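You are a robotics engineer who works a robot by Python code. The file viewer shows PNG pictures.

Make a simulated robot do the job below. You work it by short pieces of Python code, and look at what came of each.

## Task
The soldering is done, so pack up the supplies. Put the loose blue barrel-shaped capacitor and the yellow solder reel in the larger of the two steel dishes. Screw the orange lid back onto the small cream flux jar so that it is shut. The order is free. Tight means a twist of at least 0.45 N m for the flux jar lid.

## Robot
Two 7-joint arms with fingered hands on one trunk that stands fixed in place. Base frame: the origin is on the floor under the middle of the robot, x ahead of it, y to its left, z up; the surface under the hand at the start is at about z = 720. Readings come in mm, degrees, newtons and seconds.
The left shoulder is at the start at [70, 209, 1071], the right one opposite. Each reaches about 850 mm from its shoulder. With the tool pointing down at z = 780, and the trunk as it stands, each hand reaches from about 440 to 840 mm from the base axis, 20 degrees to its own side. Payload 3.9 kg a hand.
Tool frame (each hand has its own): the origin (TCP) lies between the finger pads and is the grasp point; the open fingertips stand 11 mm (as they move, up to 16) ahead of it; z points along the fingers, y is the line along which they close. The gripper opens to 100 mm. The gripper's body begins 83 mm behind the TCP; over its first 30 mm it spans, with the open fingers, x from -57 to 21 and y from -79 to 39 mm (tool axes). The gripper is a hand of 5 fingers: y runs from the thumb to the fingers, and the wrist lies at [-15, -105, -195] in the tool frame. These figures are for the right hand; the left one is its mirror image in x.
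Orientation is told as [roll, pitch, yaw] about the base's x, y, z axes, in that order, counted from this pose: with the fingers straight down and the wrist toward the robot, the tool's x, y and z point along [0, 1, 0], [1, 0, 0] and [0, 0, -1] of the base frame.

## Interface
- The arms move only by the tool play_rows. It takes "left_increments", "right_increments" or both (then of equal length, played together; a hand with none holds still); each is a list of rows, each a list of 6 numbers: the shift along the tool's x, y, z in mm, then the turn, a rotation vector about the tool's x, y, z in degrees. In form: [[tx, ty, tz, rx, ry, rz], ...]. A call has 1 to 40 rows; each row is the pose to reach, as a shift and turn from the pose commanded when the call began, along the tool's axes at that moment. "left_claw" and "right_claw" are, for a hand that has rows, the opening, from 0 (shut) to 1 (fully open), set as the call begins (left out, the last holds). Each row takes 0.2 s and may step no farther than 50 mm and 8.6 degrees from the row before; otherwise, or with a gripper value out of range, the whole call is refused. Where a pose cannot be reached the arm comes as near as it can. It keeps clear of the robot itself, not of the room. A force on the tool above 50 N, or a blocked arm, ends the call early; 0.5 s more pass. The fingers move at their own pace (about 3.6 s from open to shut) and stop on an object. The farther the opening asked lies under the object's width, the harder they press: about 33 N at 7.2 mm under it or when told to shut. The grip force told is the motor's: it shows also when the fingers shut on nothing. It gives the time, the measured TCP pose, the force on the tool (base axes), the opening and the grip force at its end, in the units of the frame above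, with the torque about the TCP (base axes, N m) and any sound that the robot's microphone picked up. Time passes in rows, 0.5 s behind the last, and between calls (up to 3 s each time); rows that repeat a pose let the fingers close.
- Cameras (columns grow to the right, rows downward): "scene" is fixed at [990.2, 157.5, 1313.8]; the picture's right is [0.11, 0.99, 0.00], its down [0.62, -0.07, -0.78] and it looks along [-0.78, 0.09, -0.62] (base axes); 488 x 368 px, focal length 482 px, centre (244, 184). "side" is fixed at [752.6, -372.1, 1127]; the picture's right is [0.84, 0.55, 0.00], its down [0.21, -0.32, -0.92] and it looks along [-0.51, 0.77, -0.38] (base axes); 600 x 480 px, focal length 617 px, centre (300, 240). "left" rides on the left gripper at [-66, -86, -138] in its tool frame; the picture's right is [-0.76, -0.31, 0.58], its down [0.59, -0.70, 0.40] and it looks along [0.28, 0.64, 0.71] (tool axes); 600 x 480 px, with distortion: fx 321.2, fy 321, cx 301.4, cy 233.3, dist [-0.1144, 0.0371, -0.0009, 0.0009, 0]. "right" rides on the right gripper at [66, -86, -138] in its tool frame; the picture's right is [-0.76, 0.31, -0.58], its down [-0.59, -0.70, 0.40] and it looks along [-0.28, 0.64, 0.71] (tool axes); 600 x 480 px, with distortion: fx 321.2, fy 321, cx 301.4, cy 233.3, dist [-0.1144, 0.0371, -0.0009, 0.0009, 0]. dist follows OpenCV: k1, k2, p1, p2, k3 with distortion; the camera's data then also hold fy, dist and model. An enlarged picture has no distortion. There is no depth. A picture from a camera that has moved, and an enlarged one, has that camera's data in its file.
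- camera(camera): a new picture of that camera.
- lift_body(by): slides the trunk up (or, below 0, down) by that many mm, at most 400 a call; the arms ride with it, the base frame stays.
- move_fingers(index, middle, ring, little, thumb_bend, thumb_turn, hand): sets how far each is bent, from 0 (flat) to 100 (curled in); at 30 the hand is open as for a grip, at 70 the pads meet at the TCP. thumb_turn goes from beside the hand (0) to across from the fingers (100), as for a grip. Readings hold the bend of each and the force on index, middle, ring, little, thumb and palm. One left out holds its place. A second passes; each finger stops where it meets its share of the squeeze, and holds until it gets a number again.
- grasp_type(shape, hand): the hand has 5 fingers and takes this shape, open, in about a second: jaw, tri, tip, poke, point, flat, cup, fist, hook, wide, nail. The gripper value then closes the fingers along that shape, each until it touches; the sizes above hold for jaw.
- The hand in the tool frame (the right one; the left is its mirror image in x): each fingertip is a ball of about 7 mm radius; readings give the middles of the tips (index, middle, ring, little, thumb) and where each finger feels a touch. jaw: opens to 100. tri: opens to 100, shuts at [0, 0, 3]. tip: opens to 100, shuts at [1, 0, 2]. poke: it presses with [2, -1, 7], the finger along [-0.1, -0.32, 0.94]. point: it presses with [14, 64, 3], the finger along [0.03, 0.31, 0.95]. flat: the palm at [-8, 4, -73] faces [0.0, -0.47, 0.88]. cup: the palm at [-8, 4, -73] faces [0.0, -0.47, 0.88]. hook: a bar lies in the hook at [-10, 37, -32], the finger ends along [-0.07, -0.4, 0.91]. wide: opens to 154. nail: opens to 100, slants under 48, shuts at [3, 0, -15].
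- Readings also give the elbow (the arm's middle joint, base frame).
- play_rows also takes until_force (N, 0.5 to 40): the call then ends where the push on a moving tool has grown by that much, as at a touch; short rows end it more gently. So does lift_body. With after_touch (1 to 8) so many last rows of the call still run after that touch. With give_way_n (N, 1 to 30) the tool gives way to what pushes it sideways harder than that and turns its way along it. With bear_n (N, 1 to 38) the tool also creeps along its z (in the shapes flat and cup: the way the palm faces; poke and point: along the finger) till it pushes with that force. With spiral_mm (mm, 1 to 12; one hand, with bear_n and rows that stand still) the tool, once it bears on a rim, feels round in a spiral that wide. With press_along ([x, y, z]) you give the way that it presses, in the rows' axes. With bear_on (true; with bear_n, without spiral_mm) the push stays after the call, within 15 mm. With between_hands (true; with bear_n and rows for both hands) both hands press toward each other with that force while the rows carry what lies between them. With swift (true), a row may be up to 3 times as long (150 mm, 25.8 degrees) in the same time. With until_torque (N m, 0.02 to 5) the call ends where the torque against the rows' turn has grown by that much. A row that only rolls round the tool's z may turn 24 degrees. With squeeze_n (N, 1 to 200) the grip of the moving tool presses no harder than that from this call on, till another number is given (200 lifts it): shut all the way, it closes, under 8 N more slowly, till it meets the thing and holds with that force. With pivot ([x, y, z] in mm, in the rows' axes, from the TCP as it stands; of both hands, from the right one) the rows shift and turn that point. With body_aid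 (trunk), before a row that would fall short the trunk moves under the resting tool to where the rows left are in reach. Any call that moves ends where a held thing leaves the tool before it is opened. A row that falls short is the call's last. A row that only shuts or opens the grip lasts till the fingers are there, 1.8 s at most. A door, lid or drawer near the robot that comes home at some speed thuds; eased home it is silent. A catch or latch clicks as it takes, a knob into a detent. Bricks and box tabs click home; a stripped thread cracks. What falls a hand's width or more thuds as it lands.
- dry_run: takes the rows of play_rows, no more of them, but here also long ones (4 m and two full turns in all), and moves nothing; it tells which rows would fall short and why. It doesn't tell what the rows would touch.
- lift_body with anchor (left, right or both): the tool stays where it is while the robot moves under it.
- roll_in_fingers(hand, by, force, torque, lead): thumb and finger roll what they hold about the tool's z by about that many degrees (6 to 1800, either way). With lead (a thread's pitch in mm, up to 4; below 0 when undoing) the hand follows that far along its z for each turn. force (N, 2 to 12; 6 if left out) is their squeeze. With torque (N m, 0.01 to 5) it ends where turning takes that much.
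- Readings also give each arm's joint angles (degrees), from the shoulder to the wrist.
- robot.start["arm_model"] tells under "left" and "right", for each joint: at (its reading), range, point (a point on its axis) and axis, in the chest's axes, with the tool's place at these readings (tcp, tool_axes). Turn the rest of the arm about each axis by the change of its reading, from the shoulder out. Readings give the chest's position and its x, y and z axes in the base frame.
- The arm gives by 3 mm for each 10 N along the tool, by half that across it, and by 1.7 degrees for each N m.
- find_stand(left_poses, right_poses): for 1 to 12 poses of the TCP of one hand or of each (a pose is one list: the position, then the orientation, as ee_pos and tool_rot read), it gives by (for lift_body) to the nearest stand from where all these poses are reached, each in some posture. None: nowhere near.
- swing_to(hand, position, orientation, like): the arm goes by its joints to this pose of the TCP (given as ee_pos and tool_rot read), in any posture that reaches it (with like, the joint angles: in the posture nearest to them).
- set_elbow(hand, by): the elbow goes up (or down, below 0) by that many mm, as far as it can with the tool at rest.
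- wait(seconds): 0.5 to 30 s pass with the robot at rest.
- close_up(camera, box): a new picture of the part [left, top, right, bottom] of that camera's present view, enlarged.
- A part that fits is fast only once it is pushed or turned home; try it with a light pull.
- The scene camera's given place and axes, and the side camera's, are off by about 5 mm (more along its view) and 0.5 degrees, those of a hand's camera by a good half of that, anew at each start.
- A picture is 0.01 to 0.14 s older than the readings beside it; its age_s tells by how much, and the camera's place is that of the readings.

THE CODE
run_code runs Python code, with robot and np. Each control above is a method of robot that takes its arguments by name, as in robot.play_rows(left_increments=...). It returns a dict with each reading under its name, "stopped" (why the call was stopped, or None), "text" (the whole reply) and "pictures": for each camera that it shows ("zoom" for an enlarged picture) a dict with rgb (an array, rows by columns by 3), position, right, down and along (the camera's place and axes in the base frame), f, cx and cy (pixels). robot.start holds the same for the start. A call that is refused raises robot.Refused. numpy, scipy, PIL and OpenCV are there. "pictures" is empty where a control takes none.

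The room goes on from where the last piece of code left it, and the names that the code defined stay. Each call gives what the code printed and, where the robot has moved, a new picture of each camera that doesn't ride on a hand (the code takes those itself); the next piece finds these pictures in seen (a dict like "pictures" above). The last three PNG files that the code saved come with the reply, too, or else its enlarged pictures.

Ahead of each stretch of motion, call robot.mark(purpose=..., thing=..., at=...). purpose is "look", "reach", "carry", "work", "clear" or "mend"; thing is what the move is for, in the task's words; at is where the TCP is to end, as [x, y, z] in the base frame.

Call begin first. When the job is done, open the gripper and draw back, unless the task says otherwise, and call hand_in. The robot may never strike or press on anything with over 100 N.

Request:
begin()

```text
The code runs in /workdir/runs/start0.
time_s: 0.0
left_ee_pos: [366.6, 473.3, 948.7]
left_tool_rot: [0.0, 0.1, 27.5]
left_wrist_force: [-0.1, 0.4, 0.3]
left_wrist_torque: [0.0, 0.03, -0.01]
left_finger_gap: 100.1
left_grip_force: 0.1
left_shape: jaw
left_bend: [30.0, 30.0, 30.0, 30.0, 30.0, 98.0]
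left_finger forces: [0.1, 0.0, 0.0, 0.0, 0.0, 0.1]
left_fingertips: [[-6.1, 55.1, 0.3], [11.5, 57.1, 3.7], [27.4, 57.7, -0.1], [43.0, 54.1, -20.4], [-0.2, -57.4, 2.8]]
left_joint angles: [150.7, -17.3, -62.8, 132.2, -105.7, 51.8, 78.5]
left_elbow: [220.0, 151.9, 1313.9]
right_ee_pos: [499.6, -0.3, 935.7]
right_tool_rot: [0.0, -0.1, 27.4]
right_wrist_force: [0.0, 0.9, 0.8]
right_wrist_torque: [0.0, -0.03, 0.01]
right_finger_gap: 99.9
right_grip_force: 0.1
right_shape: jaw
right_bend: [30.0, 30.0, 30.0, 30.0, 30.0, 98.0]
right_finger forces: [0.1, 0.0, 0.0, 0.1, 0.0, 0.1]
right_fingertips: [[5.8, 54.6, 0.1], [-10.5, 58.1, 4.1], [-28.1, 56.8, 0.0], [-43.0, 53.3, -20.9], [-1.0, -57.4, 2.6]]
right_joint angles: [168.6, -14.9, 18.7, 117.4, 56.9, -16.9, -45.9]
right_elbow: [153.4, -125.9, 1338.2]
trunk travel left (down, up): [-713.0, 127.0]
chest position: [-0.2, 0.3, 1071.0]
chest axes: [[1.0, 0.0, 0.0], [0.0, 1.0, 0.0], [0.0, 0.0, 1.0]]
at 0 s; pictures: scene, side
```

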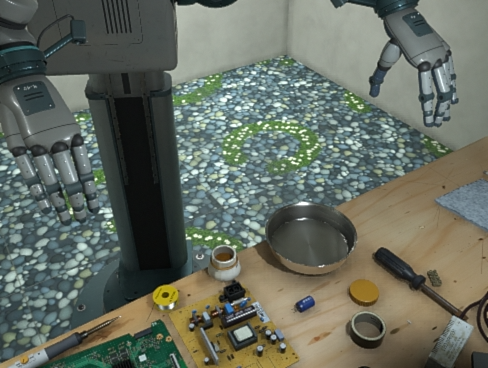

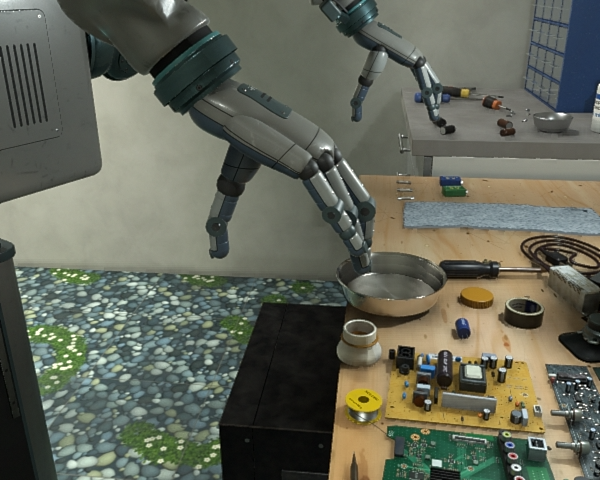

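```python
from PIL import Image
import cv2, json
print(robot.start.keys())
print(robot.start['arm_model'])
for k,v in robot.start['pictures'].items():
    print(k,{a:b for a,b in v.items() if a!='rgb'})
def save(p,name,scale=1):
    im=Image.fromarray(np.asarray(p['rgb']).astype(np.uint8))
    if scale!=1: im=im.resize((int(im.width*scale),int(im.height*scale)),Image.LANCZOS)
    im.save(name)
P={}
for c in ['left','right']:
    r=robot.camera(camera=c); P[c]=r['pictures'][c]; save(P[c],c+'.png',1.6)
    print({a:b for a,b in P[c].items() if a!='rgb'})
save(robot.start['pictures']['scene'],'scene.png',2.2)
```

```text
dict_keys(['stopped', 'text', 'time_s', 'left_ee_pos', 'left_tool_rot', 'left_wrist_force', 'left_wrist_torque', 'left_finger_gap', 'left_grip_force', 'left_shape', 'left_bend', 'left_finger forces', 'left_fingertips', 'left_joint angles', 'left_elbow', 'right_ee_pos', 'right_tool_rot', 'right_wrist_force', 'right_wrist_torque', 'right_finger_gap', 'right_grip_force', 'right_shape', 'right_bend', 'right_finger forces', 'right_fingertips', 'right_joint angles', 'right_elbow', 'trunk travel left (down, up)', 'chest position', 'chest axes', 'pictures', 'arm_model'])
{'left': {'at': [150.7, -17.27, -62.77, 132.19, -105.66, 51.77, 78.49], 'range': [[-66.0, 170.0], [-23.0, 147.0], [-147.0, 147.0], [2.0, 144.0], [-164.0, 164.0], [-164.0, 164.0], [-172.0, 172.0]], 'point': [[70.0, 139.5, 0.0], [70.0, 208.7, 0.0], [110.4, 183.1, 72.0], [220.3, 148.4, 240.1], [249.5, 248.1, 198.8], [267.2, 437.9, 71.7], [296.6, 453.2, 27.8]], 'axis': [[0.0, -1.0, 0.0], [-0.8721, 0.0, 0.4893], [-0.4673, 0.2968, -0.8328], [-0.709, 0.4369, 0.5535], [-0.0775, -0.8285, 0.5547], [-0.7889, -0.6044, -0.1112], [-0.534, -0.2775, 0.7986]], 'slides': [False, False, False, False, False, False, False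], 'tcp': [367.5, 473.1, -123.2], 'tool_axes': [[-0.4609, 0.8874, 0.0001], [0.8875, 0.4609, 0.0], [-0.0001, 0.0001, -1.0]]}, 'right': {'at': [168.62, -14.94, 18.66, 117.45, 56.89, -16.91, -45.89], 'range': [[-66.0, 170.0], [-23.0, 147.0], [-147.0, 147.0], [2.0, 144.0], [-164.0, 164.0], [-164.0, 164.0], [-172.0, 172.0]], 'point': [[70.0, -139.5, 0.0], [70.0, -208.8, 0.0], [86.5, -186.5, 81.9], [152.0, -125.3, 265.0], [247.3, -97.5, 213.6], [412.7, -61.9, 59.1], [442.2, -46.6, 15.2]], 'axis': [[0.0, -1.0, 0.0], [0.9803, 0.0, -0.1974], [0.1907, 0.2578, 0.9472], [-0.3619, 0.9154, -0.1763], [0.7219, 0.1555, -0.6743], [0.1044, -0.6245, -0.774], [0.5354, 0.2773, -0.7978]], 'slides': [False, False, False, False, False, False, False], 'tcp': [499.5, -0.1, -135.7], 'tool_axes': [[-0.4599, 0.888, 0.0001], [0.888, 0.4599, 0.0014], [0.0012, 0.0007, -1.0]]}}
scene {'position': array([ 990.2,  157.5, 1313.8]), 'right': array([0.1105, 0.9939, 0.    ]), 'down': array([ 0.6182, -0.0687, -0.783 ]), 'along': array([-0.7782,  0.0865, -0.622 ]), 'f': 482.2, 'cx': 244.0, 'cy': 184.0, 'age_s': 0.034}
right {'position': array([ 392.5,   19.1, 1073.5]), 'right': array([ 0.6195, -0.5317,  0.5775]), 'down': array([-0.3528, -0.8457, -0.4003]), 'along': array([ 0.7012,  0.0443, -0.7116]), 'f': 321.2, 'cx': 301.4, 'cy': 233.3, 'fy': 321.0, 'dist': array([-0.1144,  0.0371, -0.0009,  0.0009,  0.    ]), 'model': 'radial', 'age_s': 0.025}
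left {'position': array([ 321. ,  373.4, 1085.7]), 'right': array([ 0.0767, -0.8133, -0.5767]), 'down': array([-0.8961,  0.1975, -0.3976]), 'along': array([ 0.4372,  0.5473, -0.7137]), 'f': 321.2, 'cx': 301.4, 'cy': 233.3, 'fy': 321.0, 'dist': array([-0.1144,  0.0371, -0.0009,  0.0009,  0.    ]), 'model': 'radial', 'age_s': 0.017}
side {'position': array([ 752.6, -372.1, 1127. ]), 'right': array([0.8365, 0.548 , 0.    ]), 'down': array([ 0.2099, -0.3204, -0.9237]), 'along': array([-0.5062,  0.7727, -0.383 ]), 'f': 617.2, 'cx': 300.0, 'cy': 240.0, 'age_s': 0.038}
{'position': array([ 321. ,  373.4, 1085.7]), 'right': array([ 0.0767, -0.8133, -0.5767]), 'down': array([-0.8961,  0.1975, -0.3976]), 'along': array([ 0.4372,  0.5473, -0.7137]), 'f': 321.2, 'cx': 301.4, 'cy': 233.3, 'fy': 321.0, 'dist': array([-0.1144,  0.0371, -0.0009,  0.0009,  0.    ]), 'model': 'radial', 'age_s': 0.017}
{'position': array([ 392.5,   19.1, 1073.5]), 'right': array([ 0.6195, -0.5317,  0.5775]), 'down': array([-0.3528, -0.8457, -0.4003]), 'along': array([ 0.7012,  0.0443, -0.7116]), 'f': 321.2, 'cx': 301.4, 'cy': 233.3, 'fy': 321.0, 'dist': array([-0.1144,  0.0371, -0.0009,  0.0009,  0.    ]), 'model': 'radial', 'age_s': 0.025}
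at 0 s; pictures: left.png, right.png, scene.png
```

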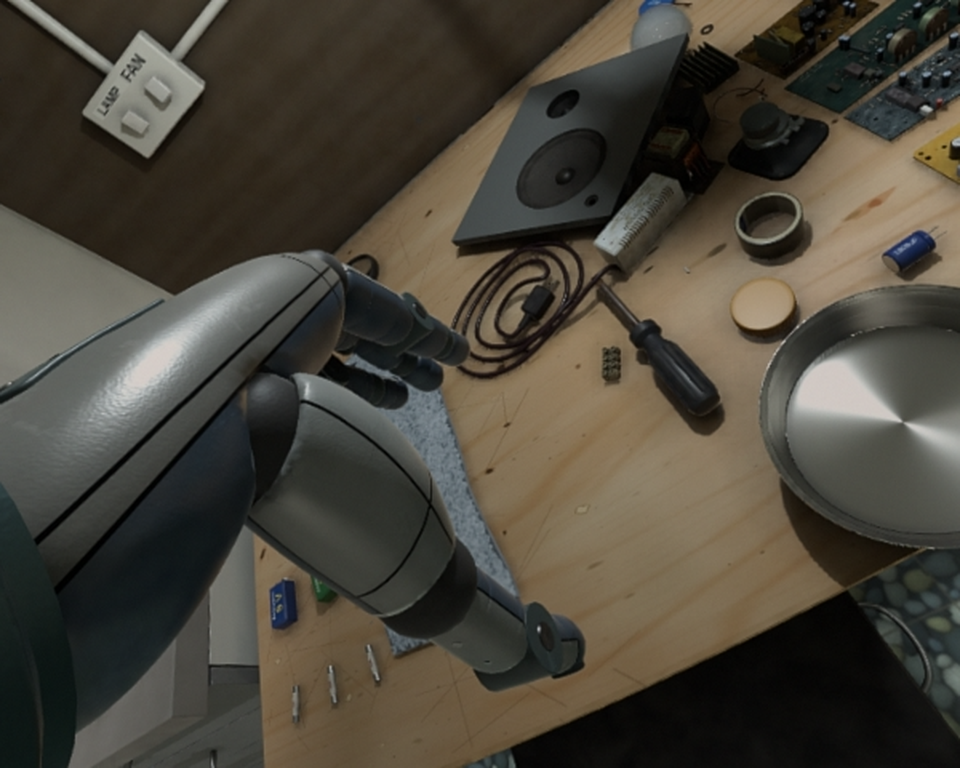

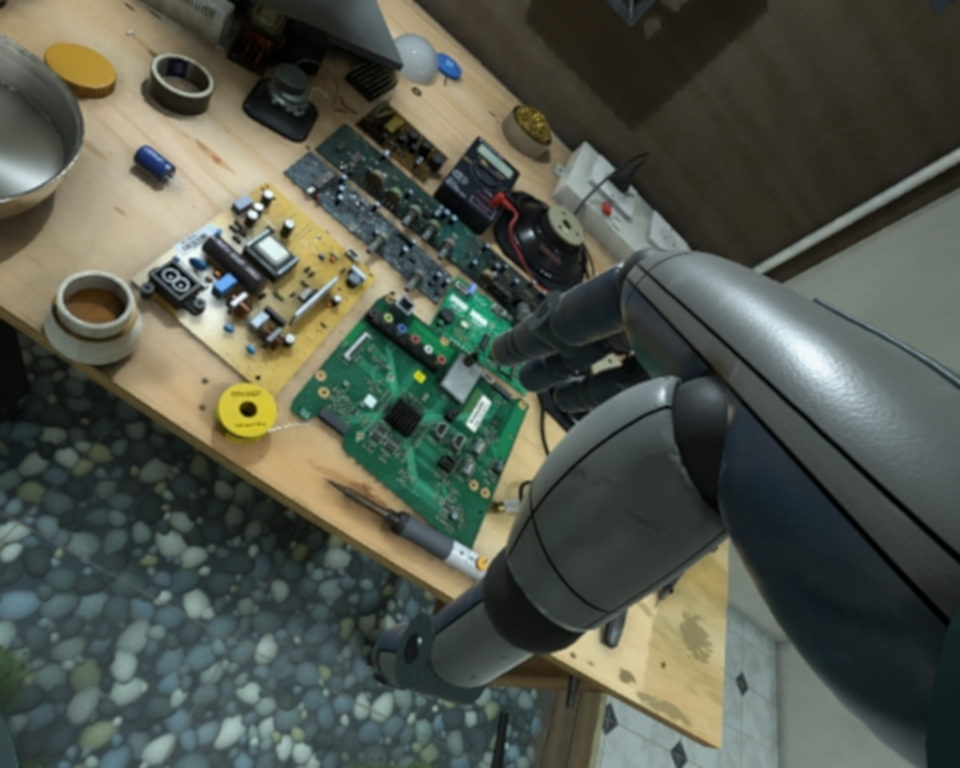

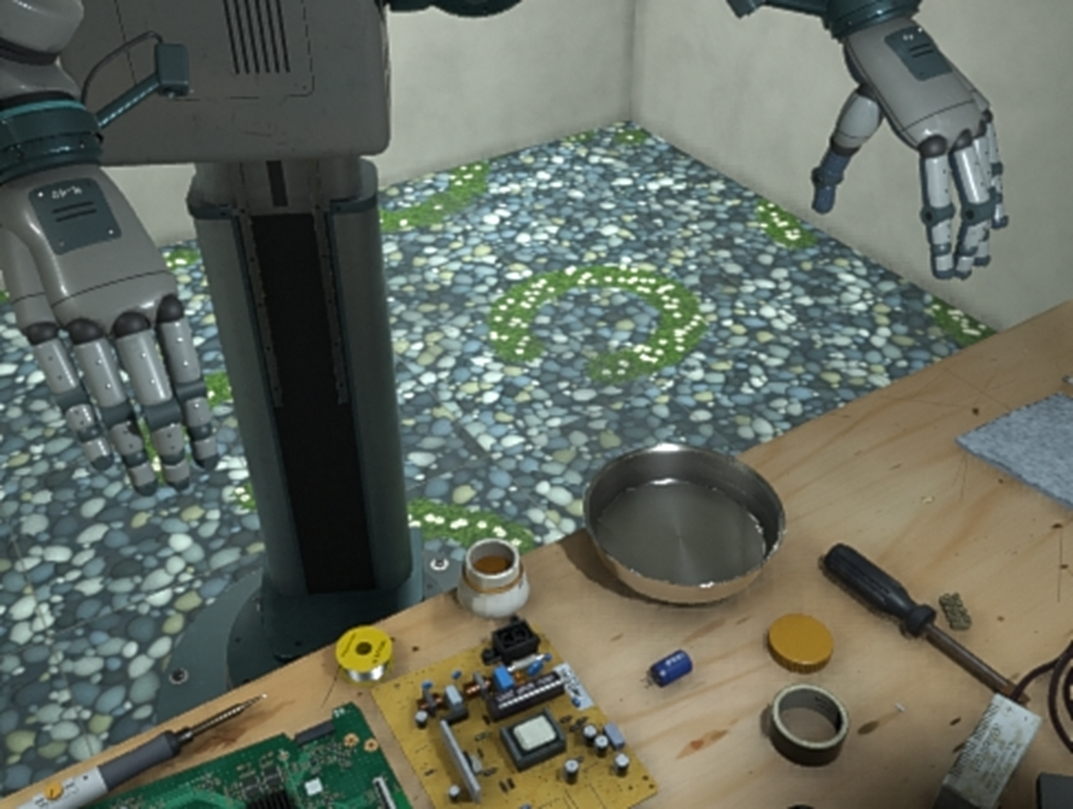

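```python
Z={}
def zoom(cam,box,name):
    r=robot.close_up(camera=cam,box=box); p=r['pictures']['zoom']; Z[name]=p; save(p,name+'.png'); 
    print(name,p['rgb'].shape,{a:(np.round(b,3) if not isinstance(b,str) else b) for a,b in p.items() if a!='rgb'})
    return p
zoom('side',[320,300,420,440],'s1')
zoom('side',[420,260,560,360],'s2')
zoom('scene',[140,230,260,320],'c1')
```

```text
s1 (480, 600, 3) {'position': array([ 752.6, -372.1, 1127. ]), 'right': array([0.836, 0.548, 0.   ]), 'down': array([ 0.21 , -0.32 , -0.924]), 'along': array([-0.506,  0.773, -0.383]), 'f': np.float64(2115.9), 'cx': np.float64(60.0), 'cy': np.float64(-205.7), 'age_s': np.float64(0.038)}
s2 (480, 600, 3) {'position': array([ 752.6, -372.1, 1127. ]), 'right': array([0.836, 0.548, 0.   ]), 'down': array([ 0.21 , -0.32 , -0.924]), 'along': array([-0.506,  0.773, -0.383]), 'f': np.float64(2644.9), 'cx': np.float64(-514.3), 'cy': np.float64(-60.0), 'age_s': np.float64(0.038)}
c1 (368, 488, 3) {'position': array([ 990.2,  157.5, 1313.8]), 'right': array([0.11 , 0.994, 0.   ]), 'down': array([ 0.618, -0.069, -0.783]), 'along': array([-0.778,  0.086, -0.622]), 'f': np.float64(1960.9), 'cx': np.float64(422.9), 'cy': np.float64(-186.1), 'age_s': np.float64(0.034)}
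at 0 s; pictures: s1.png, s2.png, c1.png
```

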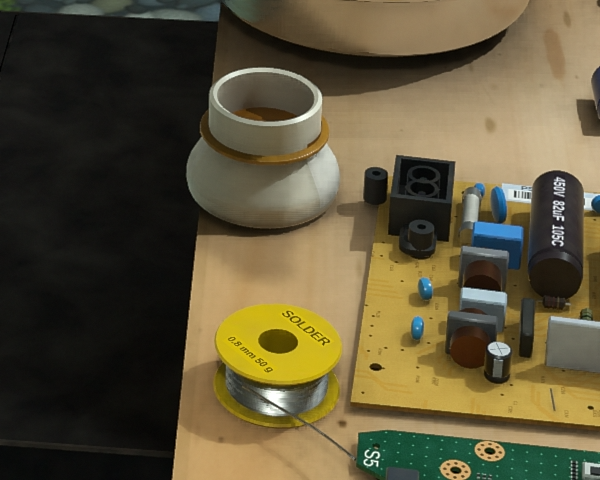

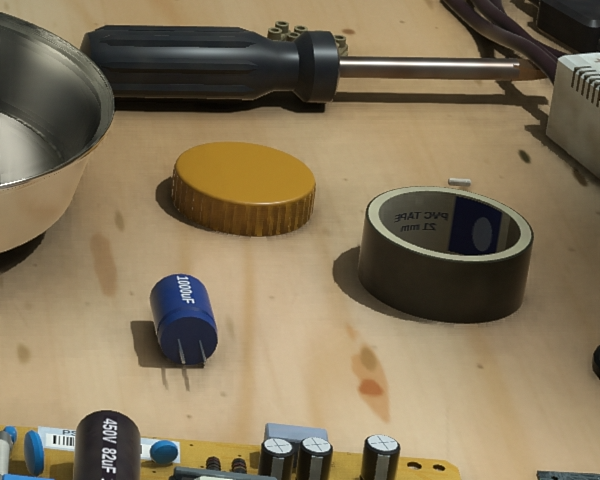

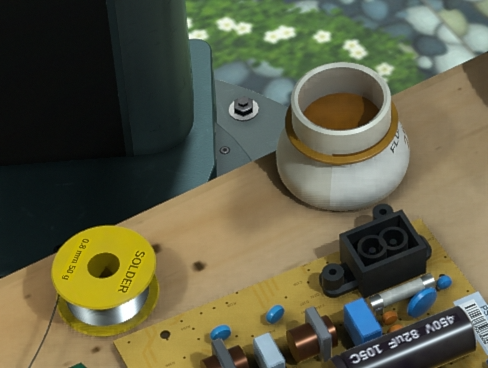

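```python
zoom('side',[400,70,600,230],'s3')
zoom('scene',[280,265,400,355],'c2')
zoom('scene',[250,190,370,280],'c3')
```

```text
s3 (480, 600, 3) {'position': array([ 752.6, -372.1, 1127. ]), 'right': array([0.836, 0.548, 0.   ]), 'down': array([ 0.21 , -0.32 , -0.924]), 'along': array([-0.506,  0.773, -0.383]), 'f': np.float64(1851.5), 'cx': np.float64(-300.0), 'cy': np.float64(510.0), 'age_s': np.float64(0.038)}
c2 (368, 488, 3) {'position': array([ 990.2,  157.5, 1313.8]), 'right': array([0.11 , 0.994, 0.   ]), 'down': array([ 0.618, -0.069, -0.783]), 'along': array([-0.778,  0.086, -0.622]), 'f': np.float64(1960.9), 'cx': np.float64(-146.4), 'cy': np.float64(-328.4), 'age_s': np.float64(0.034)}
c3 (368, 488, 3) {'position': array([ 990.2,  157.5, 1313.8]), 'right': array([0.11 , 0.994, 0.   ]), 'down': array([ 0.618, -0.069, -0.783]), 'along': array([-0.778,  0.086, -0.622]), 'f': np.float64(1960.9), 'cx': np.float64(-24.4), 'cy': np.float64(-23.4), 'age_s': np.float64(0.034)}
at 0 s; pictures: s3.png, c2.png, c3.png
```

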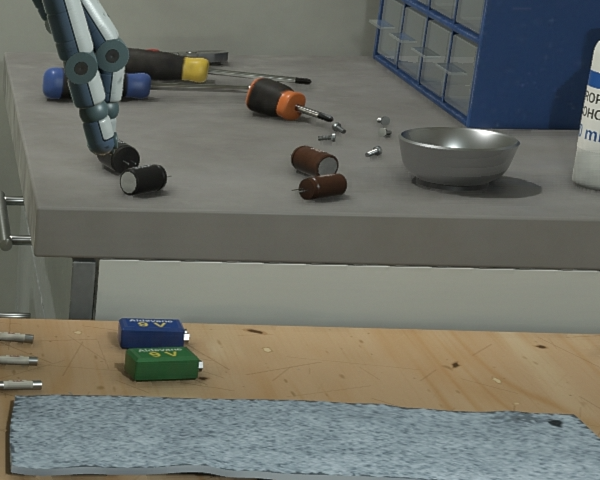

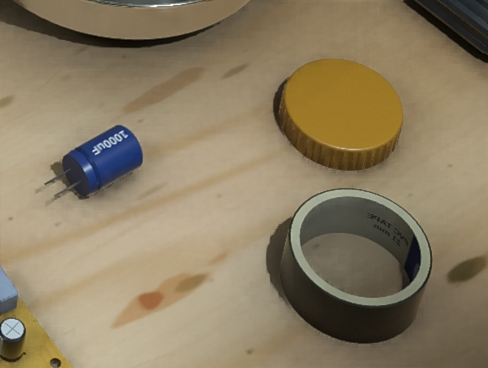

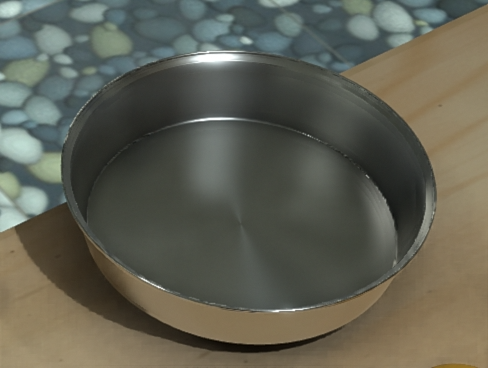

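```python
zoom('right',[10,150,190,294],'r1')
zoom('right',[0,10,150,130],'r2')
zoom('left',[440,110,600,238],'l1')
```

```text
r1 (479, 600, 3) {'position': array([ 392.5,   19.1, 1073.5]), 'right': array([ 0.62 , -0.532,  0.578]), 'down': array([-0.353, -0.846, -0.4  ]), 'along': array([ 0.701,  0.044, -0.712]), 'f': np.float64(943.6), 'cx': np.float64(932.0), 'cy': np.float64(274.4), 'age_s': np.float64(0.025)}
r2 (479, 600, 3) {'position': array([ 392.5,   19.1, 1073.5]), 'right': array([ 0.62 , -0.532,  0.578]), 'down': array([-0.353, -0.846, -0.4  ]), 'along': array([ 0.701,  0.044, -0.712]), 'f': np.float64(1107.9), 'cx': np.float64(1141.9), 'cy': np.float64(845.7), 'age_s': np.float64(0.025)}
l1 (479, 600, 3) {'position': array([ 321. ,  373.4, 1085.7]), 'right': array([ 0.077, -0.813, -0.577]), 'down': array([-0.896,  0.198, -0.398]), 'along': array([ 0.437,  0.547, -0.714]), 'f': np.float64(1052.4), 'cx': np.float64(-463.3), 'cy': np.float64(449.7), 'age_s': np.float64(0.017)}
at 0 s; pictures: r1.png, r2.png, l1.png
```

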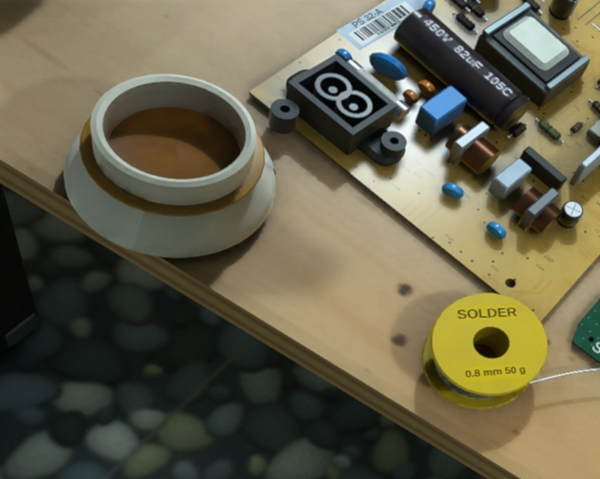

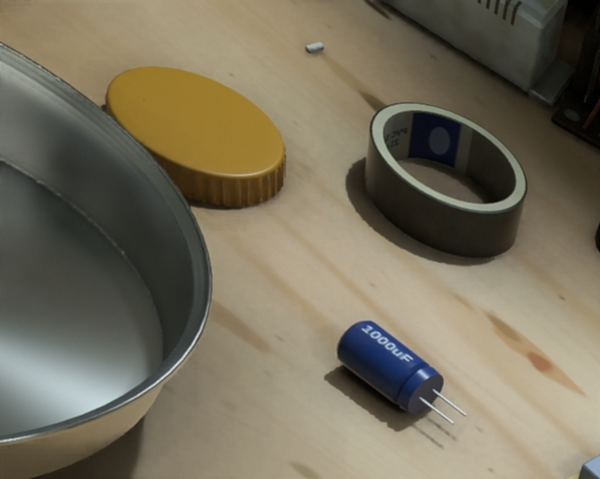

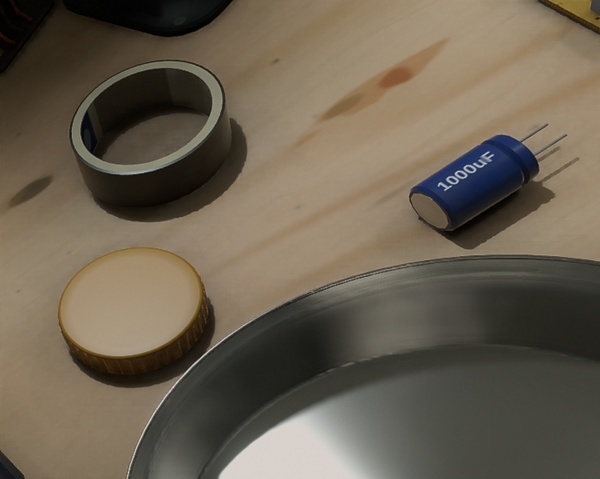

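```python
from scipy.optimize import least_squares
from scipy.spatial.transform import Rotation as Rot
def camR(p): return np.array([p['right'],p['down'],p['along']])
def ray(p,uv):
    if 'dist' in p and p.get('dist') is not None and np.any(p['dist']):
        K=np.array([[p['f'],0,p['cx']],[0,p.get('fy',p['f']),p['cy']],[0,0,1]])
        x,y=cv2.undistortPoints(np.array([[uv]],float),K,np.array(p['dist'],float))[0,0]
    else: x=(uv[0]-p['cx'])/p['f']; y=(uv[1]-p['cy'])/p['f']
    d=camR(p).T@np.array([x,y,1.]); return np.array(p['position'],float),d/np.linalg.norm(d)
def tri(obs):
    A=np.zeros((3,3));b=np.zeros(3)
    for p,uv in obs:
        o,d=ray(p,uv);M=np.eye(3)-np.outer(d,d);A+=M;b+=M@o
    X=np.linalg.solve(A,b)
    return X,[round(float(np.linalg.norm(np.cross(X-ray(p,uv)[0],ray(p,uv)[1]))),1) for p,uv in obs]
def onz(p,uv,z):
    o,d=ray(p,uv);return o+d*(z-o[2])/d[2]
def proj(p,X):
    X=np.atleast_2d(X);c=(X-p['position'])@camR(p).T
    x=c[:,0]/c[:,2];y=c[:,1]/c[:,2]
    if 'dist' in p and p.get('dist') is not None:
        k1,k2,p1,p2,k3=p['dist'];r2=x*x+y*y;k=1+k1*r2+k2*r2*r2
        x,y=x*k+2*p1*x*y+p2*(r2+2*x*x),y*k+p1*(r2+2*y*y)+2*p2*x*y
    return np.c_[x*p['f']+p['cx'],y*p.get('fy',p['f'])+p['cy']]
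F={'reel':{'s1':(278,341),'c1':(103,265),'r1':(491,342)},
'jar':{'s1':(265.5,97),'c1':(341.5,97),'r1':(173.5,130)},
'lid':{'s2':(245,171),'c2':(343,103),'r2':(196,121),'l1':(132,302)},
'tape':{'s2':(449,223),'c2':(360,247),'r2':(448,157),'l1':(147,116)},
'knot':{'s2':(371,388),'c2':(150,300),'r2':(539,363),'l1':(396,77)},
'lead1':{'s2':(184,363),'c2':(37,189),'r2':(453,423),'l1':(566,135)},
'lead2':{'s2':(206,361),'c2':(46,200),'r2':(466,415),'l1':(548,124)},
'hole':{'s1':(376,367),'c1':(164,335),'r1':(511,283)},
'sock':{'s1':(423,181),'c1':(382,244),'r1':(344,95)}}
for k,v in F.items():
    X,e=tri([(Z[n],uv) for n,uv in v.items()]);print(k,X.round(1),e)
cams=['s','c','r','l']
def adj(p,d):
    q=dict(p);R=Rot.from_rotvec(np.radians(d[3:])).as_matrix()
    q['position']=np.array(p['position'])+d[:3]
    for a in['right','down','along']:q[a]=R@np.array(p[a])
    return q
names=list(F)
def res(x):
    D={c:x[6*i:6*i+6] for i,c in enumerate(cams)};X=x[24:].reshape(-1,3);r=[]
    for c in cams:
        s=1 if c in 'sc' else .55
        r+=list(D[c][:3]/(4*s))+list(D[c][3:]/(.35*s))
    for i,k in enumerate(names):
        for n,uv in F[k].items(): r+=list((proj(adj(Z[n],D[n[0]]),X[i])[0]-uv)/1.2)
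    return np.array(r)
x0=np.r_[np.zeros(24),np.concatenate([tri([(Z[n],uv) for n,uv in F[k].items()])[0] for k in names])]
s=least_squares(res,x0);D={c:s.x[6*i:6*i+6] for i,c in enumerate(cams)}
print({c:D[c].round(2) for c in D},s.cost)
for i,k in enumerate(names):print(k,s.x[24+3*i:27+3*i].round(1))
print(s.fun[24:].round(1))
```

```text
reel [522.   94.3 738.6] [1.9, 2.4, 2.3]
jar [467.  186.7 758.5] [2.6, 2.6, 2.8]
lid [539.4 394.8 732.7] [2.5, 3.3, 3.6, 0.7]
tape [607.4 378.1 741.6] [1.9, 3.4, 3.6, 0.5]
knot [607.4 307.  720.7] [1.7, 3.5, 2.6, 1.2]
lead1 [562.2 276.9 728.7] [1.7, 5.4, 3.6, 1.9]
lead2 [567.5 279.4 729.4] [1.9, 5.7, 3.4, 2.1]
hole [544.9 115.2 725.1] [1.7, 2.4, 2.4]
sock [522.5 196.9 738.6] [1.6, 2.7, 2.9]
{'s': array([ 1.3 , -1.61,  2.14, -0.09,  0.04,  0.18]), 'c': array([-1.48,  3.49, -1.86,  0.23, -0.05,  0.3 ]), 'r': array([ 1.3 ,  0.25, -4.03, -0.04, -0.06, -0.29]), 'l': array([-1.24, -0.82,  3.95, -0.12,  0.02, -0.01])} 37.70295977882789
reel [521.7  95.2 737. ]
jar [467.  187.1 757.4]
lid [539.8 393.7 732.9]
tape [607.8 377.  742.1]
knot [607.6 305.9 721.2]
lead1 [562.4 276.1 729.2]
lead2 [567.7 278.6 729.8]
hole [544.5 116.1 723.6]
sock [522.4 197.4 737.5]
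[-0.1 -0.3 -0.7  0.6 -0.5 -0.4 -0.5 -0.8 -0.1  1.2 -0.1 -0.  -0.7 -0.1
 -0.8  0.6 -0.2  0.1 -1.  -0.7  0.2 -0.5 -1.4  0.6  0.5 -0.6 -0.6  1.
  0.3 -0.7 -1.8  1.3 -0.3 -1.3  0.1  0.9  0.2  0.4  2.8 -1.9  0.8  1.8
  0.4 -0.2 -0.3  1.7  3.6 -2.4  0.6  0.9  0.7 -0.8  0.   0.  -0.9  0.3
 -0.6 -0.7  0.7  0.1 -0.5 -0.3 -0.5  0. ]
at 0 s; pictures: none, as the robot has not moved
```

```python
A={n:adj(Z[n],D[n[0]]) for n in Z}
def rad(p,uv,c):
    o,d=ray(p,uv); # horizontal miss distance and z at closest approach to vertical axis
    t=((np.array(c[:2])-o[:2])@d[:2])/(d[:2]@d[:2]); X=o+t*d
    return round(float(np.linalg.norm(X[:2]-c[:2])),1),round(float(X[2]),1)
jar=np.array([467,187.1]);reel=np.array([521.7,95.2]);lid=np.array([539.8,393.7])
for n,uv in [('s1',(209,97)),('s1',(322,97)),('s1',(201,128)),('s1',(329,130)),('s1',(187,177)),('s1',(341,177)),('c1',(291,97)),('c1',(391,97)),('c1',(276,160)),('c1',(410,160))]:print('jar',n,rad(A[n],uv,jar))
for n,uv in [('s1',(215,342)),('s1',(342,345)),('s1',(214,385)),('s1',(339,390)),('c1',(51,268)),('c1',(156,262))]:print('reel',n,rad(A[n],uv,reel))
for n,uv in [('s2',(173,176)),('s2',(316,182)),('s2',(172,200)),('s2',(314,207)),('c2',(281,100)),('c2',(404,115))]:print('lid',n,rad(A[n],uv,lid))
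print('lid bottom',onz(A['s2'],(250,236),721),onz(A['c2'],(345,170),721))
# dish
def circ(c,r,z,n=200):
    t=np.linspace(0,2*np.pi,n);return np.c_[c[0]+r*np.cos(t),c[1]+r*np.sin(t),np.full(n,z)]
def fitcirc(obs,x0):
    def f(x):
        return [np.linalg.norm(onz(p,uv,x[2])[:2]-x[:2])-x[3] for p,uv in obs]
    s=least_squares(f,x0);return s.x,s.fun
obs=[(A['c3'],uv) for uv in [(62,165),(220,51),(436,190),(270,314),(110,262),(390,278),(110,85),(350,80)]]+[(A['s2'],uv) for uv in [(114,105),(0,190),(80,52)]]+[(A['l1'],uv) for uv in [(126,478),(300,295),(500,255)]]+[(A['r2'],uv) for uv in [(212,285),(0,43),(100,412)]]
x,f=fitcirc(obs,[470,330,760,75]);print('dish',x,np.round(f,1))
obs=[(A['c3'],uv) for uv in [(87,210),(215,119),(398,240),(120,152),(330,148)]]+[(A['l1'],uv) for uv in [(202,478),(400,356),(500,345)]]+[(A['r2'],uv) for uv in [(165,330),(0,162),(120,250)]]
x,f=fitcirc(obs,[470,330,725,60]);print('dish floor',x,np.round(f,1))
print('edge',[onz(A['s1'],uv,721).round(1) for uv in [(173,479),(196,240),(220,20)]],[onz(A['c1'],uv,721).round(1) for uv in [(0,278),(275,152),(487,52)]])
print('cap ends',tri([(A['s2'],(188,340)),(A['c2'],(75,175)),(A['r2'],(427,394))]),onz(A['l1'],(428,211),729))
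print('board',[onz(A['s1'],uv,723).round(1) for uv in [(351,404),(384,180)]],onz(A['r1'],(250,92),723))
print('wire end',tri([(A['s1'],(358,460)),(A['c1'],(30,368))]))
```

```text
jar s1 (19.0, 756.2)
jar s1 (19.2, 758.7)
jar s1 (21.5, 743.9)
jar s1 (22.2, 746.0)
jar s1 (25.8, 724.0)
jar s1 (27.2, 727.8)
jar c1 (19.3, 760.1)
jar c1 (19.0, 758.0)
jar c1 (26.5, 725.4)
jar c1 (26.3, 722.3)
reel s1 (18.7, 735.3)
reel s1 (18.9, 737.7)
reel s1 (18.6, 719.6)
reel s1 (18.8, 721.3)
reel c1 (18.1, 742.1)
reel c1 (19.4, 734.3)
lid s2 (21.8, 727.9)
lid s2 (22.3, 732.8)
lid s2 (21.3, 719.2)
lid s2 (22.7, 723.8)
lid c2 (21.8, 726.3)
lid c2 (22.1, 737.6)
lid bottom [549.52182197 374.33244012 721.        ] [560.56140716 390.37773099 721.        ]
dish [437.69195732 331.28418172 761.77277812  74.76665485] [-0.4  0.4 -0.4 -0.3  0.7 -0.9 -0.4  0.4 -0.5  1.4 -0.3  0.4  0.3  0.4
  0.   0.5 -1.3]
dish floor [437.53005599 330.91233837 732.23013422  63.53408396] [-0.5  0.6  0.4  0.  -0.4 -0.4 -1.4  0.5  0.8  0.   0.5]
edge [array([517. ,  42.3, 721. ]), array([463.9, 147.2, 721. ]), array([395.7, 284.3, 721. ])] [array([510.5,  55.6, 721. ]), array([458.9, 160.4, 721. ]), array([412.4, 251.6, 721. ])]
cap ends (array([559.3299527 , 288.72257685, 729.69625547]), [0.4, 0.6, 0.6]) [548.41866091 311.3603664  729.        ]
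board [array([545.5,  97.1, 723. ]), array([501.9, 211.7, 723. ])] [501.08783832 213.62083265 723.        ]
wire end (array([559.76951029,  69.94591138, 729.47809947]), [1.3, 1.3])
at 0 s; pictures: none, as the robot has not moved
```

```python
zoom('side',[140,60,415,280],'s4')
zoom('side',[280,0,460,144],'s5')
zoom('scene',[0,10,290,230],'c4')
```

```text
s4 (480, 600, 3) {'position': array([ 752.6, -372.1, 1127. ]), 'right': array([0.836, 0.548, 0.   ]), 'down': array([ 0.21 , -0.32 , -0.924]), 'along': array([-0.506,  0.773, -0.383]), 'f': np.float64(1346.5), 'cx': np.float64(349.1), 'cy': np.float64(392.7), 'age_s': np.float64(0.038)}
s5 (480, 600, 3) {'position': array([ 752.6, -372.1, 1127. ]), 'right': array([0.836, 0.548, 0.   ]), 'down': array([ 0.21 , -0.32 , -0.924]), 'along': array([-0.506,  0.773, -0.383]), 'f': np.float64(2057.2), 'cx': np.float64(66.7), 'cy': np.float64(800.0), 'age_s': np.float64(0.038)}
c4 (368, 488, 3) {'position': array([ 990.2,  157.5, 1313.8]), 'right': array([0.11 , 0.994, 0.   ]), 'down': array([ 0.618, -0.069, -0.783]), 'along': array([-0.778,  0.086, -0.622]), 'f': np.float64(806.6), 'cx': np.float64(408.1), 'cy': np.float64(291.1), 'age_s': np.float64(0.034)}
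at 0 s; pictures: s4.png, s5.png, c4.png
```

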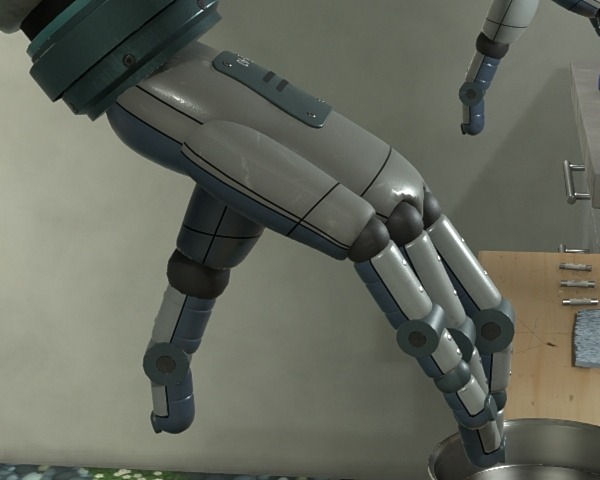

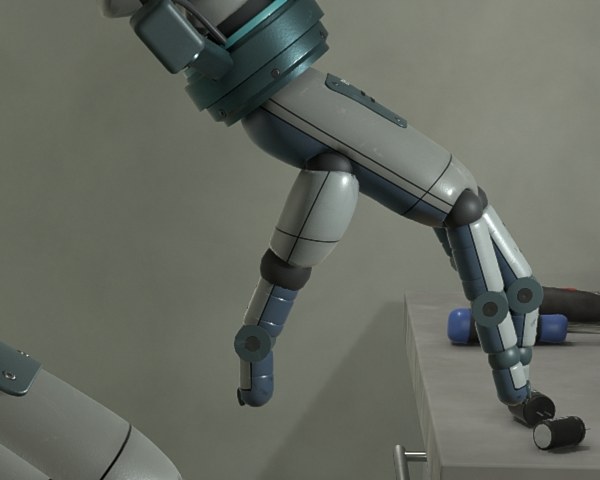

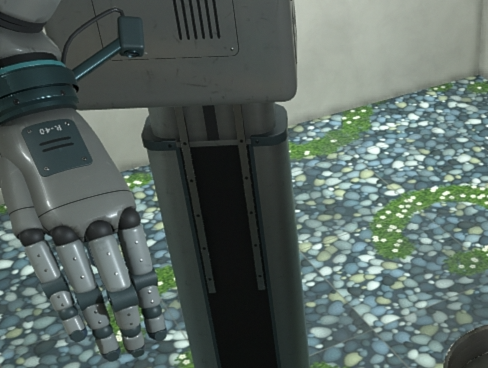

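```python
A={n:adj(Z[n],D[n[0]]) for n in Z}
R0=np.array([[0,1,0],[1,0,0],[0,0,-1.]]).T
def Rof(rpy): return Rot.from_euler('xyz',rpy,degrees=True).as_matrix()@R0
def rpyof(R): return Rot.from_matrix(R@R0.T).as_euler('xyz',degrees=True)
S=robot.start
def pose(h,s=None):
    s=s or S; return np.array(s[h+'_ee_pos'],float),Rof(s[h+'_tool_rot'])
def ontool(p,uv,h,x,s=None):
    t,R=pose(h,s);o,d=ray(p,uv);o=R.T@(o-t);d=R.T@d;return (o+d*(x-o[0])/d[0]).round(1)
for nm,uv,x in [('iMCP',(466,208),-10),('iPIP',(490,308),-16),('iDIP',(505,358),-7),('itip',(514,390),-6),('mPIP',(525,296),3),('tbase',(330,170),0),('tMCP',(286,268),0),('tIP',(252,344),-8),('ttip',(257,390),0),('wrist',(262,70),15)]:
    print('L',nm,ontool(A['s5'],uv,'left',x))
for nm,uv,x in [('lMCP',(368,240),-47),('lPIP',(418,338),-52),('lDIP',(452,378),-44),('ltip',(476,412),-43),('rMCP',(404,222),-30),('mMCP',(422,208),-12),('mPIP',(491,330),-18),('tMCP',(198,272),0),('tIP',(166,364),-8),('ttip',(174,413),0)]:
    print('R',nm,ontool(A['s4'],uv,'right',x))
AM=robot.start['arm_model']
def fk(h,q,cz=1071.):
    m=AM[h];R=np.eye(3);t=np.zeros(3);pts=[]
    for i in range(7):
        p=np.array(m['point'][i]);a=np.array(m['axis'][i]);a=a/np.linalg.norm(a)
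        pts.append(R@p+t)
        Ri=Rot.from_rotvec(a*np.radians(q[i]-m['at'][i])).as_matrix()
        t=R@(p-Ri@p)+t;R=R@Ri
    o=np.array([0,0,cz])
    return R@np.array(m['tcp'])+t+o,R@np.array(m['tool_axes']).T,np.array(pts)+o
for h in ['left','right']:
    t,R,pts=fk(h,S[h+'_joint angles']);print(t,((pts-t)@R).round(0)[4:],np.array(AM[h]['axis'][6])@R)
```

```text
L iMCP [-10.   28.2 -76.6]
L iPIP [-16.   40.9 -35.7]
L iDIP [ -7.   50.  -12.8]
L itip [-6.  55.1  1.3]
L mPIP [  3.   57.5 -38.1]
L tbase [  0.  -30.  -90.6]
L tMCP [  0.  -47.2 -49. ]
L tIP [ -8.  -60.8 -17. ]
L ttip [  0.  -58.    4.9]
L wrist [  15.   -60.9 -130.3]
R lMCP [-47.   17.5 -77. ]
R lPIP [-52.   33.8 -47.1]
R lDIP [-44.   44.6 -30.8]
R ltip [-43.   52.7 -18.7]
R rMCP [-30.   27.5 -78.4]
R mMCP [-12.   32.3 -78.3]
R mPIP [-18.   56.6 -38.3]
R tMCP [  0.  -47.2 -50. ]
R tIP [ -8.  -58.7 -17.7]
R ttip [  0.  -58.9   4.9]
[367.38169853 473.0902921  947.94294216] [[-145. -208. -322.]
 [  15. -105. -195.]
 [  15.  -72. -151.]] [ 6.74449370e-05 -6.01873825e-01 -7.98537364e-01]
[4.99652067e+02 4.15618496e-01 9.35575425e+02] [[  30. -268. -350.]
 [ -15. -105. -195.]
 [ -15.  -72. -151.]] [-0.00109985  0.60112916  0.79917746]
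at 0 s; pictures: none, as the robot has not moved
```

```python
from scipy.spatial.transform import Slerp
from scipy.interpolate import CubicSpline, PchipInterpolator
def show(r,hs=('left','right')):
    global S
    S={**S,**{k:v for k,v in r.items() if k not in('pictures',)}}
    print('t',r.get('time_s'),'stopped:',r.get('stopped'),'chest',S.get('chest position'))
    for h in hs:
        print(h,{k[len(h)+1:]:v for k,v in r.items() if k.startswith(h+'_')})
    ex={k:v for k,v in r.items() if not k.startswith(('left_','right_')) and k not in('pictures','text','time_s','stopped','chest position','chest axes','trunk travel left (down, up)')}
    if ex:print(ex)
def torows(h,poses,base=None):
    t0,Ra=base or pose(h)
    return [[float(v) for v in np.r_[Ra.T@(t-t0),Rot.from_matrix(Ra.T@R).as_rotvec(degrees=True)]] for t,R in poses]
def bez(ctrl,s):
    c=[np.array(p,float) for p in ctrl]
    while len(c)>1:c=[a+(b-a)*s for a,b in zip(c,c[1:])]
    return c[0]
def path(h,ctrl,R1=None,v=38,w=7.5,rend=1.0,rstart=0.0,base=None,nmin=3):
    t0,Ra=base or pose(h);R1=Ra if R1 is None else R1
    ss=np.linspace(0,1,300);pts=np.array([bez([t0]+list(ctrl),s) for s in ss])
    L=np.r_[0,np.cumsum(np.linalg.norm(np.diff(pts,axis=0),axis=1))]
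    rv=Rot.from_matrix(Ra.T@R1).as_rotvec();ang=np.degrees(np.linalg.norm(rv))
    n=max(nmin,int(np.ceil(1.5*max(L[-1]/v,ang/w/(rend-rstart)))))
    out=[]
    for i in range(1,n+1):
        u=i/n;u=u*u*(3-2*u)
        t=np.array([np.interp(u*L[-1],L,pts[:,k]) for k in range(3)]) if L[-1]>1e-6 else t0
        out.append((t,Ra@Rot.from_rotvec(rv*np.clip((u-rstart)/(rend-rstart),0,1)).as_matrix()))
    return out
def play(h,poses,claw=None,**kw):
    a={h+'_increments':torows(h,poses)}
    if claw is not None:a[h+'_claw']=claw
    r=robot.play_rows(**a,**kw);show(r,(h,));return r
def dry(h,poses):
    r=robot.dry_run(**{h+'_increments':torows(h,poses)});print(r['text']);return r
def Rside(yaw,pitch,roll=0):
    y,p=np.radians([yaw,pitch]);z=np.array([np.cos(y)*np.cos(p),np.sin(y)*np.cos(p),-np.sin(p)])
    Y=np.array([np.sin(y),-np.cos(y),0]);X=np.cross(Y,z)
    return np.c_[X,Y,z]@Rot.from_euler('z',roll,degrees=True).as_matrix()
for yaw,pitch in [(27,20),(45,25),(60,35),(80,40)]:
    R=Rside(yaw,pitch);print(yaw,pitch,rpyof(R).round(1));dry('right',[(np.array([467,187,733.]),R)])
for yaw in [-140,-100,-60,-20,27,70,110,150]:
    print(yaw);dry('left',[(np.array([467,187,800.]),Rof([0,0,27])),(np.array([467,187,758.]),Rof([0,0,yaw]))])
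```

```text
27 20 [ 70.   0. -63.]
right hand would fall short: row 1 (row 1: the arm would meet the robot's body; short by 14.0 mm and 6.0 degrees; another posture of the arm reaches the last pose; with body_aid the robot looks for a place from which the rows are in reach)
right fingertips at the last pose, as now bent (base frame): [[494.0, 139.0, 738.0], [493.0, 136.0, 721.0], [484.0, 132.0, 706.0], [460.0, 124.0, 699.0], [443.0, 240.0, 732.0]]
45 25 [ 65.   0. -45.]
every row is in reach
right fingertips at the last pose, as now bent (base frame): [[508.0, 150.0, 738.0], [506.0, 146.0, 721.0], [499.0, 139.0, 707.0], [478.0, 123.0, 702.0], [428.0, 230.0, 731.0]]
60 35 [ 55.   0. -30.]
every row is in reach
right fingertips at the last pose, as now bent (base frame): [[516.0, 163.0, 737.0], [515.0, 156.0, 721.0], [508.0, 145.0, 710.0], [492.0, 124.0, 709.0], [418.0, 218.0, 731.0]]
80 40 [ 50.   0. -10.]
every row is in reach
right fingertips at the last pose, as now bent (base frame): [[522.0, 181.0, 737.0], [522.0, 173.0, 722.0], [520.0, 160.0, 711.0], [511.0, 135.0, 713.0], [410.0, 200.0, 731.0]]
-140
left hand would fall short: row 1 (row 1: the arm would meet the robot's body; short by 179.0 mm and 0.0 degrees; another posture of the arm reaches the last pose; with body_aid the robot looks for a place from which the rows are in reach)
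left fingertips at the last pose, as now bent (base frame): [[422.0, 156.0, 757.0], [431.0, 142.0, 753.0], [441.0, 128.0, 757.0], [454.0, 119.0, 778.0], [512.0, 224.0, 754.0]]
-100
left hand would fall short: row 1 (row 1: the arm would meet the robot's body; short by 179.0 mm and 0.0 degrees; another posture of the arm reaches the last pose; with body_aid the robot looks for a place from which the rows are in reach)
left fingertips at the last pose, as now bent (base frame): [[452.0, 134.0, 757.0], [469.0, 129.0, 753.0], [485.0, 125.0, 757.0], [501.0, 126.0, 778.0], [478.0, 244.0, 754.0]]
-60
left hand would fall short: row 1 (row 1: the arm would meet the robot's body; short by 179.0 mm and 0.0 degrees; another posture of the arm reaches the last pose; with body_aid the robot looks for a place from which the rows are in reach)
left fingertips at the last pose, as now bent (base frame): [[490.0, 136.0, 757.0], [506.0, 143.0, 753.0], [521.0, 151.0, 757.0], [532.0, 162.0, 778.0], [439.0, 237.0, 754.0]]
-20
left hand would fall short: row 1 (row 1: the arm would meet the robot's body; short by 179.0 mm and 0.0 degrees; another posture of the arm reaches the last pose; with body_aid the robot looks for a place from which the rows are in reach)
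left fingertips at the last pose, as now bent (base frame): [[517.0, 162.0, 757.0], [525.0, 178.0, 753.0], [532.0, 193.0, 757.0], [533.0, 209.0, 778.0], [413.0, 207.0, 754.0]]
27
left hand would fall short: row 1 (row 1: the arm would meet the robot's body; short by 179.0 mm and 0.0 degrees; another posture of the arm reaches the last pose; with body_aid the robot looks for a place from which the rows are in reach)
left fingertips at the last pose, as now bent (base frame): [[520.0, 206.0, 757.0], [514.0, 223.0, 753.0], [507.0, 238.0, 757.0], [496.0, 250.0, 778.0], [416.0, 161.0, 754.0]]
70
left hand would fall short: row 1 (row 1: the arm would meet the robot's body; short by 179.0 mm and 0.0 degrees; another posture of the arm reaches the last pose; with body_aid the robot looks for a place from which the rows are in reach)
left fingertips at the last pose, as now bent (base frame): [[492.0, 236.0, 757.0], [477.0, 244.0, 753.0], [461.0, 251.0, 757.0], [446.0, 252.0, 778.0], [448.0, 132.0, 754.0]]
110
left hand would fall short: row 1 (row 1: the arm would meet the robot's body; short by 179.0 mm and 0.0 degrees; another posture of the arm reaches the last pose; with body_aid the robot looks for a place from which the rows are in reach)
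left fingertips at the last pose, as now bent (base frame): [[455.0, 241.0, 757.0], [438.0, 237.0, 753.0], [422.0, 232.0, 757.0], [409.0, 223.0, 778.0], [488.0, 132.0, 754.0]]
150
left hand would fall short: row 1 (row 1: the arm would meet the robot's body; short by 179.0 mm and 0.0 degrees; another posture of the arm reaches the last pose; with body_aid the robot looks for a place from which the rows are in reach)
left fingertips at the last pose, as now bent (base frame): [[423.0, 220.0, 757.0], [413.0, 206.0, 753.0], [404.0, 192.0, 757.0], [400.0, 177.0, 778.0], [518.0, 158.0, 754.0]]
at 0 s; pictures: scene, side
```

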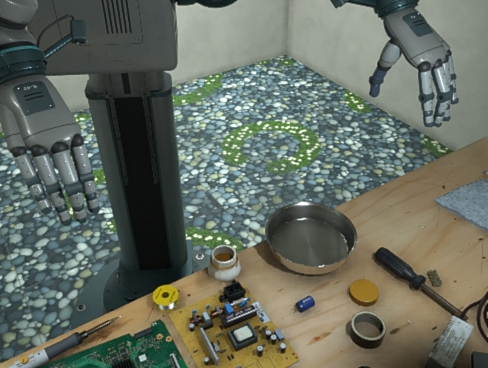

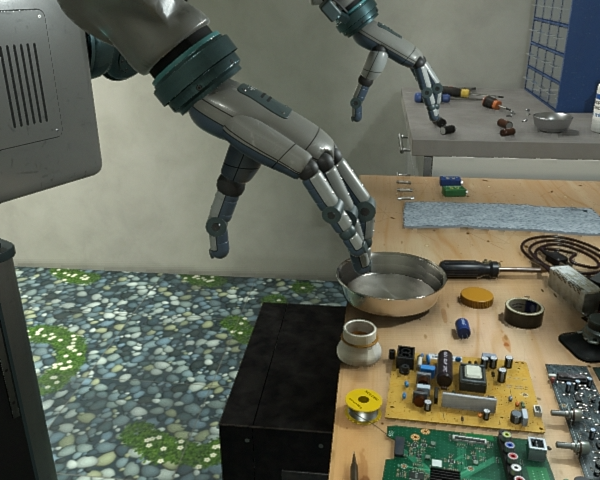

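```python
def V(*a):return np.array(a,float)
dry('left',[(V(554,300,790),Rof([0,0,26])),(V(554,300,734),Rof([0,0,26])),(V(554,300,800),Rof([0,0,26])),(V(440,350,800),Rof([0,0,26])),(V(440,350,745),Rof([0,0,26])),(V(440,350,800),Rof([0,0,26])),(V(540,394,800),Rof([0,0,70])),(V(540,394,734),Rof([0,0,70]))])
for yw in [27,45,60]:
  dry('right',[(V(522,95,790),Rof([0,0,27])),(V(522,95,737),Rof([0,0,27])),(V(522,95,810),Rof([0,0,27])),(V(470,240,810),Rof([0,0,yw]))])
```

```text
every row is in reach
left fingertips at the last pose, as now bent (base frame): [[566.0, 443.0, 733.0], [550.0, 451.0, 729.0], [535.0, 458.0, 733.0], [519.0, 459.0, 754.0], [521.0, 339.0, 730.0]]
every row is in reach
right fingertips at the last pose, as now bent (base frame): [[516.0, 271.0, 810.0], [526.0, 256.0, 806.0], [533.0, 241.0, 810.0], [537.0, 226.0, 831.0], [418.0, 214.0, 807.0]]
every row is in reach
right fingertips at the last pose, as now bent (base frame): [[505.0, 283.0, 810.0], [518.0, 273.0, 806.0], [530.0, 261.0, 810.0], [538.0, 247.0, 831.0], [429.0, 199.0, 807.0]]
every row is in reach
right fingertips at the last pose, as now bent (base frame): [[492.0, 291.0, 810.0], [508.0, 284.0, 806.0], [523.0, 276.0, 810.0], [534.0, 265.0, 831.0], [441.0, 190.0, 807.0]]
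at 0 s; pictures: scene, side
```

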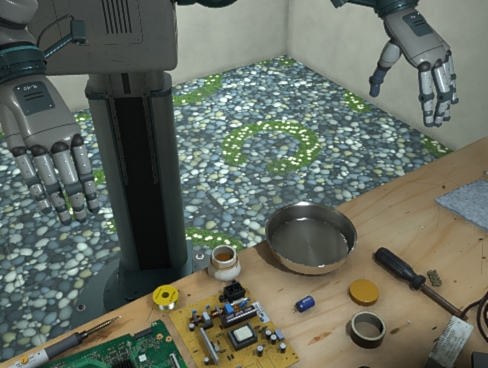

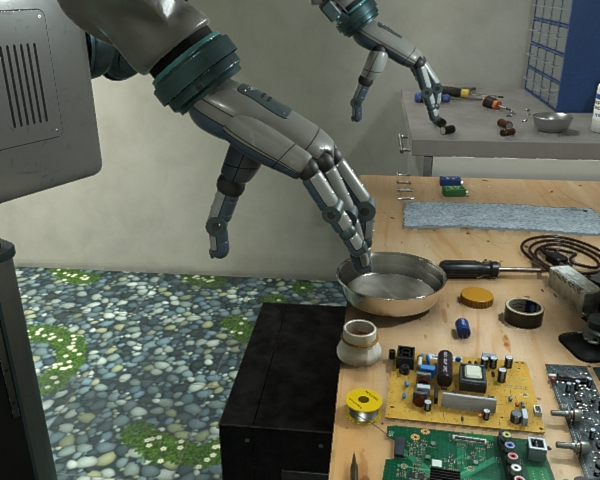

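```python
robot.mark(purpose='reach',thing='blue capacitor',at=[553,301,734])
show(robot.grasp_type(shape='tip',hand='left'),('left',))
r=play('left',path('left',[V(545,308,880),V(553,301,785)],Rof([0,0,26])),claw=0.36)
def cam(c,name=None,scale=1.6):
    p=robot.camera(camera=c)['pictures'][c];Z[name or c]=p;save(p,(name or c)+'.png',scale);return p
def zoomat(c,X,half,name):
    p=robot.camera(camera=c)['pictures'][c];u,v=proj(p,np.array(X,float))[0];H,W=p['rgb'].shape[:2]
    hh=half*H/W;u=np.clip(u,half,W-half);v=np.clip(v,hh,H-hh)
    r=robot.close_up(camera=c,box=[int(u-half),int(v-hh),int(u+half),int(v+hh)]);q=r['pictures']['zoom'];Z[name]=q;save(q,name+'.png');return q
zoomat('left',[554,300,740],130,'l2');zoomat('side',[540,300,800],110,'s6');zoomat('right',[540,300,800],130,'r3')
```

```text
t 0.9 stopped: None chest [-0.2, 0.3, 1071.0]
left {'ee_pos': [366.5, 473.3, 948.7], 'tool_rot': [-0.1, 0.0, 27.5], 'wrist_force': [0.7, 0.0, 1.1], 'wrist_torque': [0.0, -0.02, 0.02], 'finger_gap': 100.1, 'grip_force': 0.0, 'shape': 'tip', 'bend': [30.0, 89.0, 90.0, 91.0, 29.0, 98.0], 'finger forces': [0.0, 0.0, 0.0, 0.0, 0.1, 0.0], 'fingertips': [[-0.5, 54.4, -0.1], [9.2, -10.2, -29.2], [24.2, -15.1, -35.6], [35.4, -12.9, -40.8], [-0.2, -57.4, 2.8]], 'joint angles': [150.7, -17.3, -62.8, 132.2, -105.6, 51.8, 78.5], 'elbow': [220.0, 151.9, 1313.9]}
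t 4.0 stopped: None chest [-0.2, 0.2, 1071.2]
left {'ee_pos': [552.9, 300.3, 783.7], 'tool_rot': [0.0, 0.0, 26.0], 'wrist_force': [0.4, 0.5, 0.0], 'wrist_torque': [-0.01, 0.01, -0.01], 'finger_gap': 33.6, 'grip_force': 0.1, 'shape': 'tip', 'bend': [54.0, 91.0, 94.0, 96.0, 56.0, 100.0], 'finger forces': [0.1, 0.0, 0.1, 0.0, 0.1, 0.0], 'fingertips': [[0.8, 24.3, 3.4], [9.2, -12.5, -32.8], [23.6, -17.6, -41.1], [32.8, -16.4, -48.8], [0.7, -25.9, 2.9]], 'joint angles': [133.4, -18.0, -20.3, 112.8, -44.7, 14.2, 71.7], 'elbow': [291.5, 129.8, 1242.3]}
{"left joints allow a turn about the tool's z of": [170.0, 0.0]}
at 4 s; pictures: scene, side, l2.png, s6.png, r3.png
```

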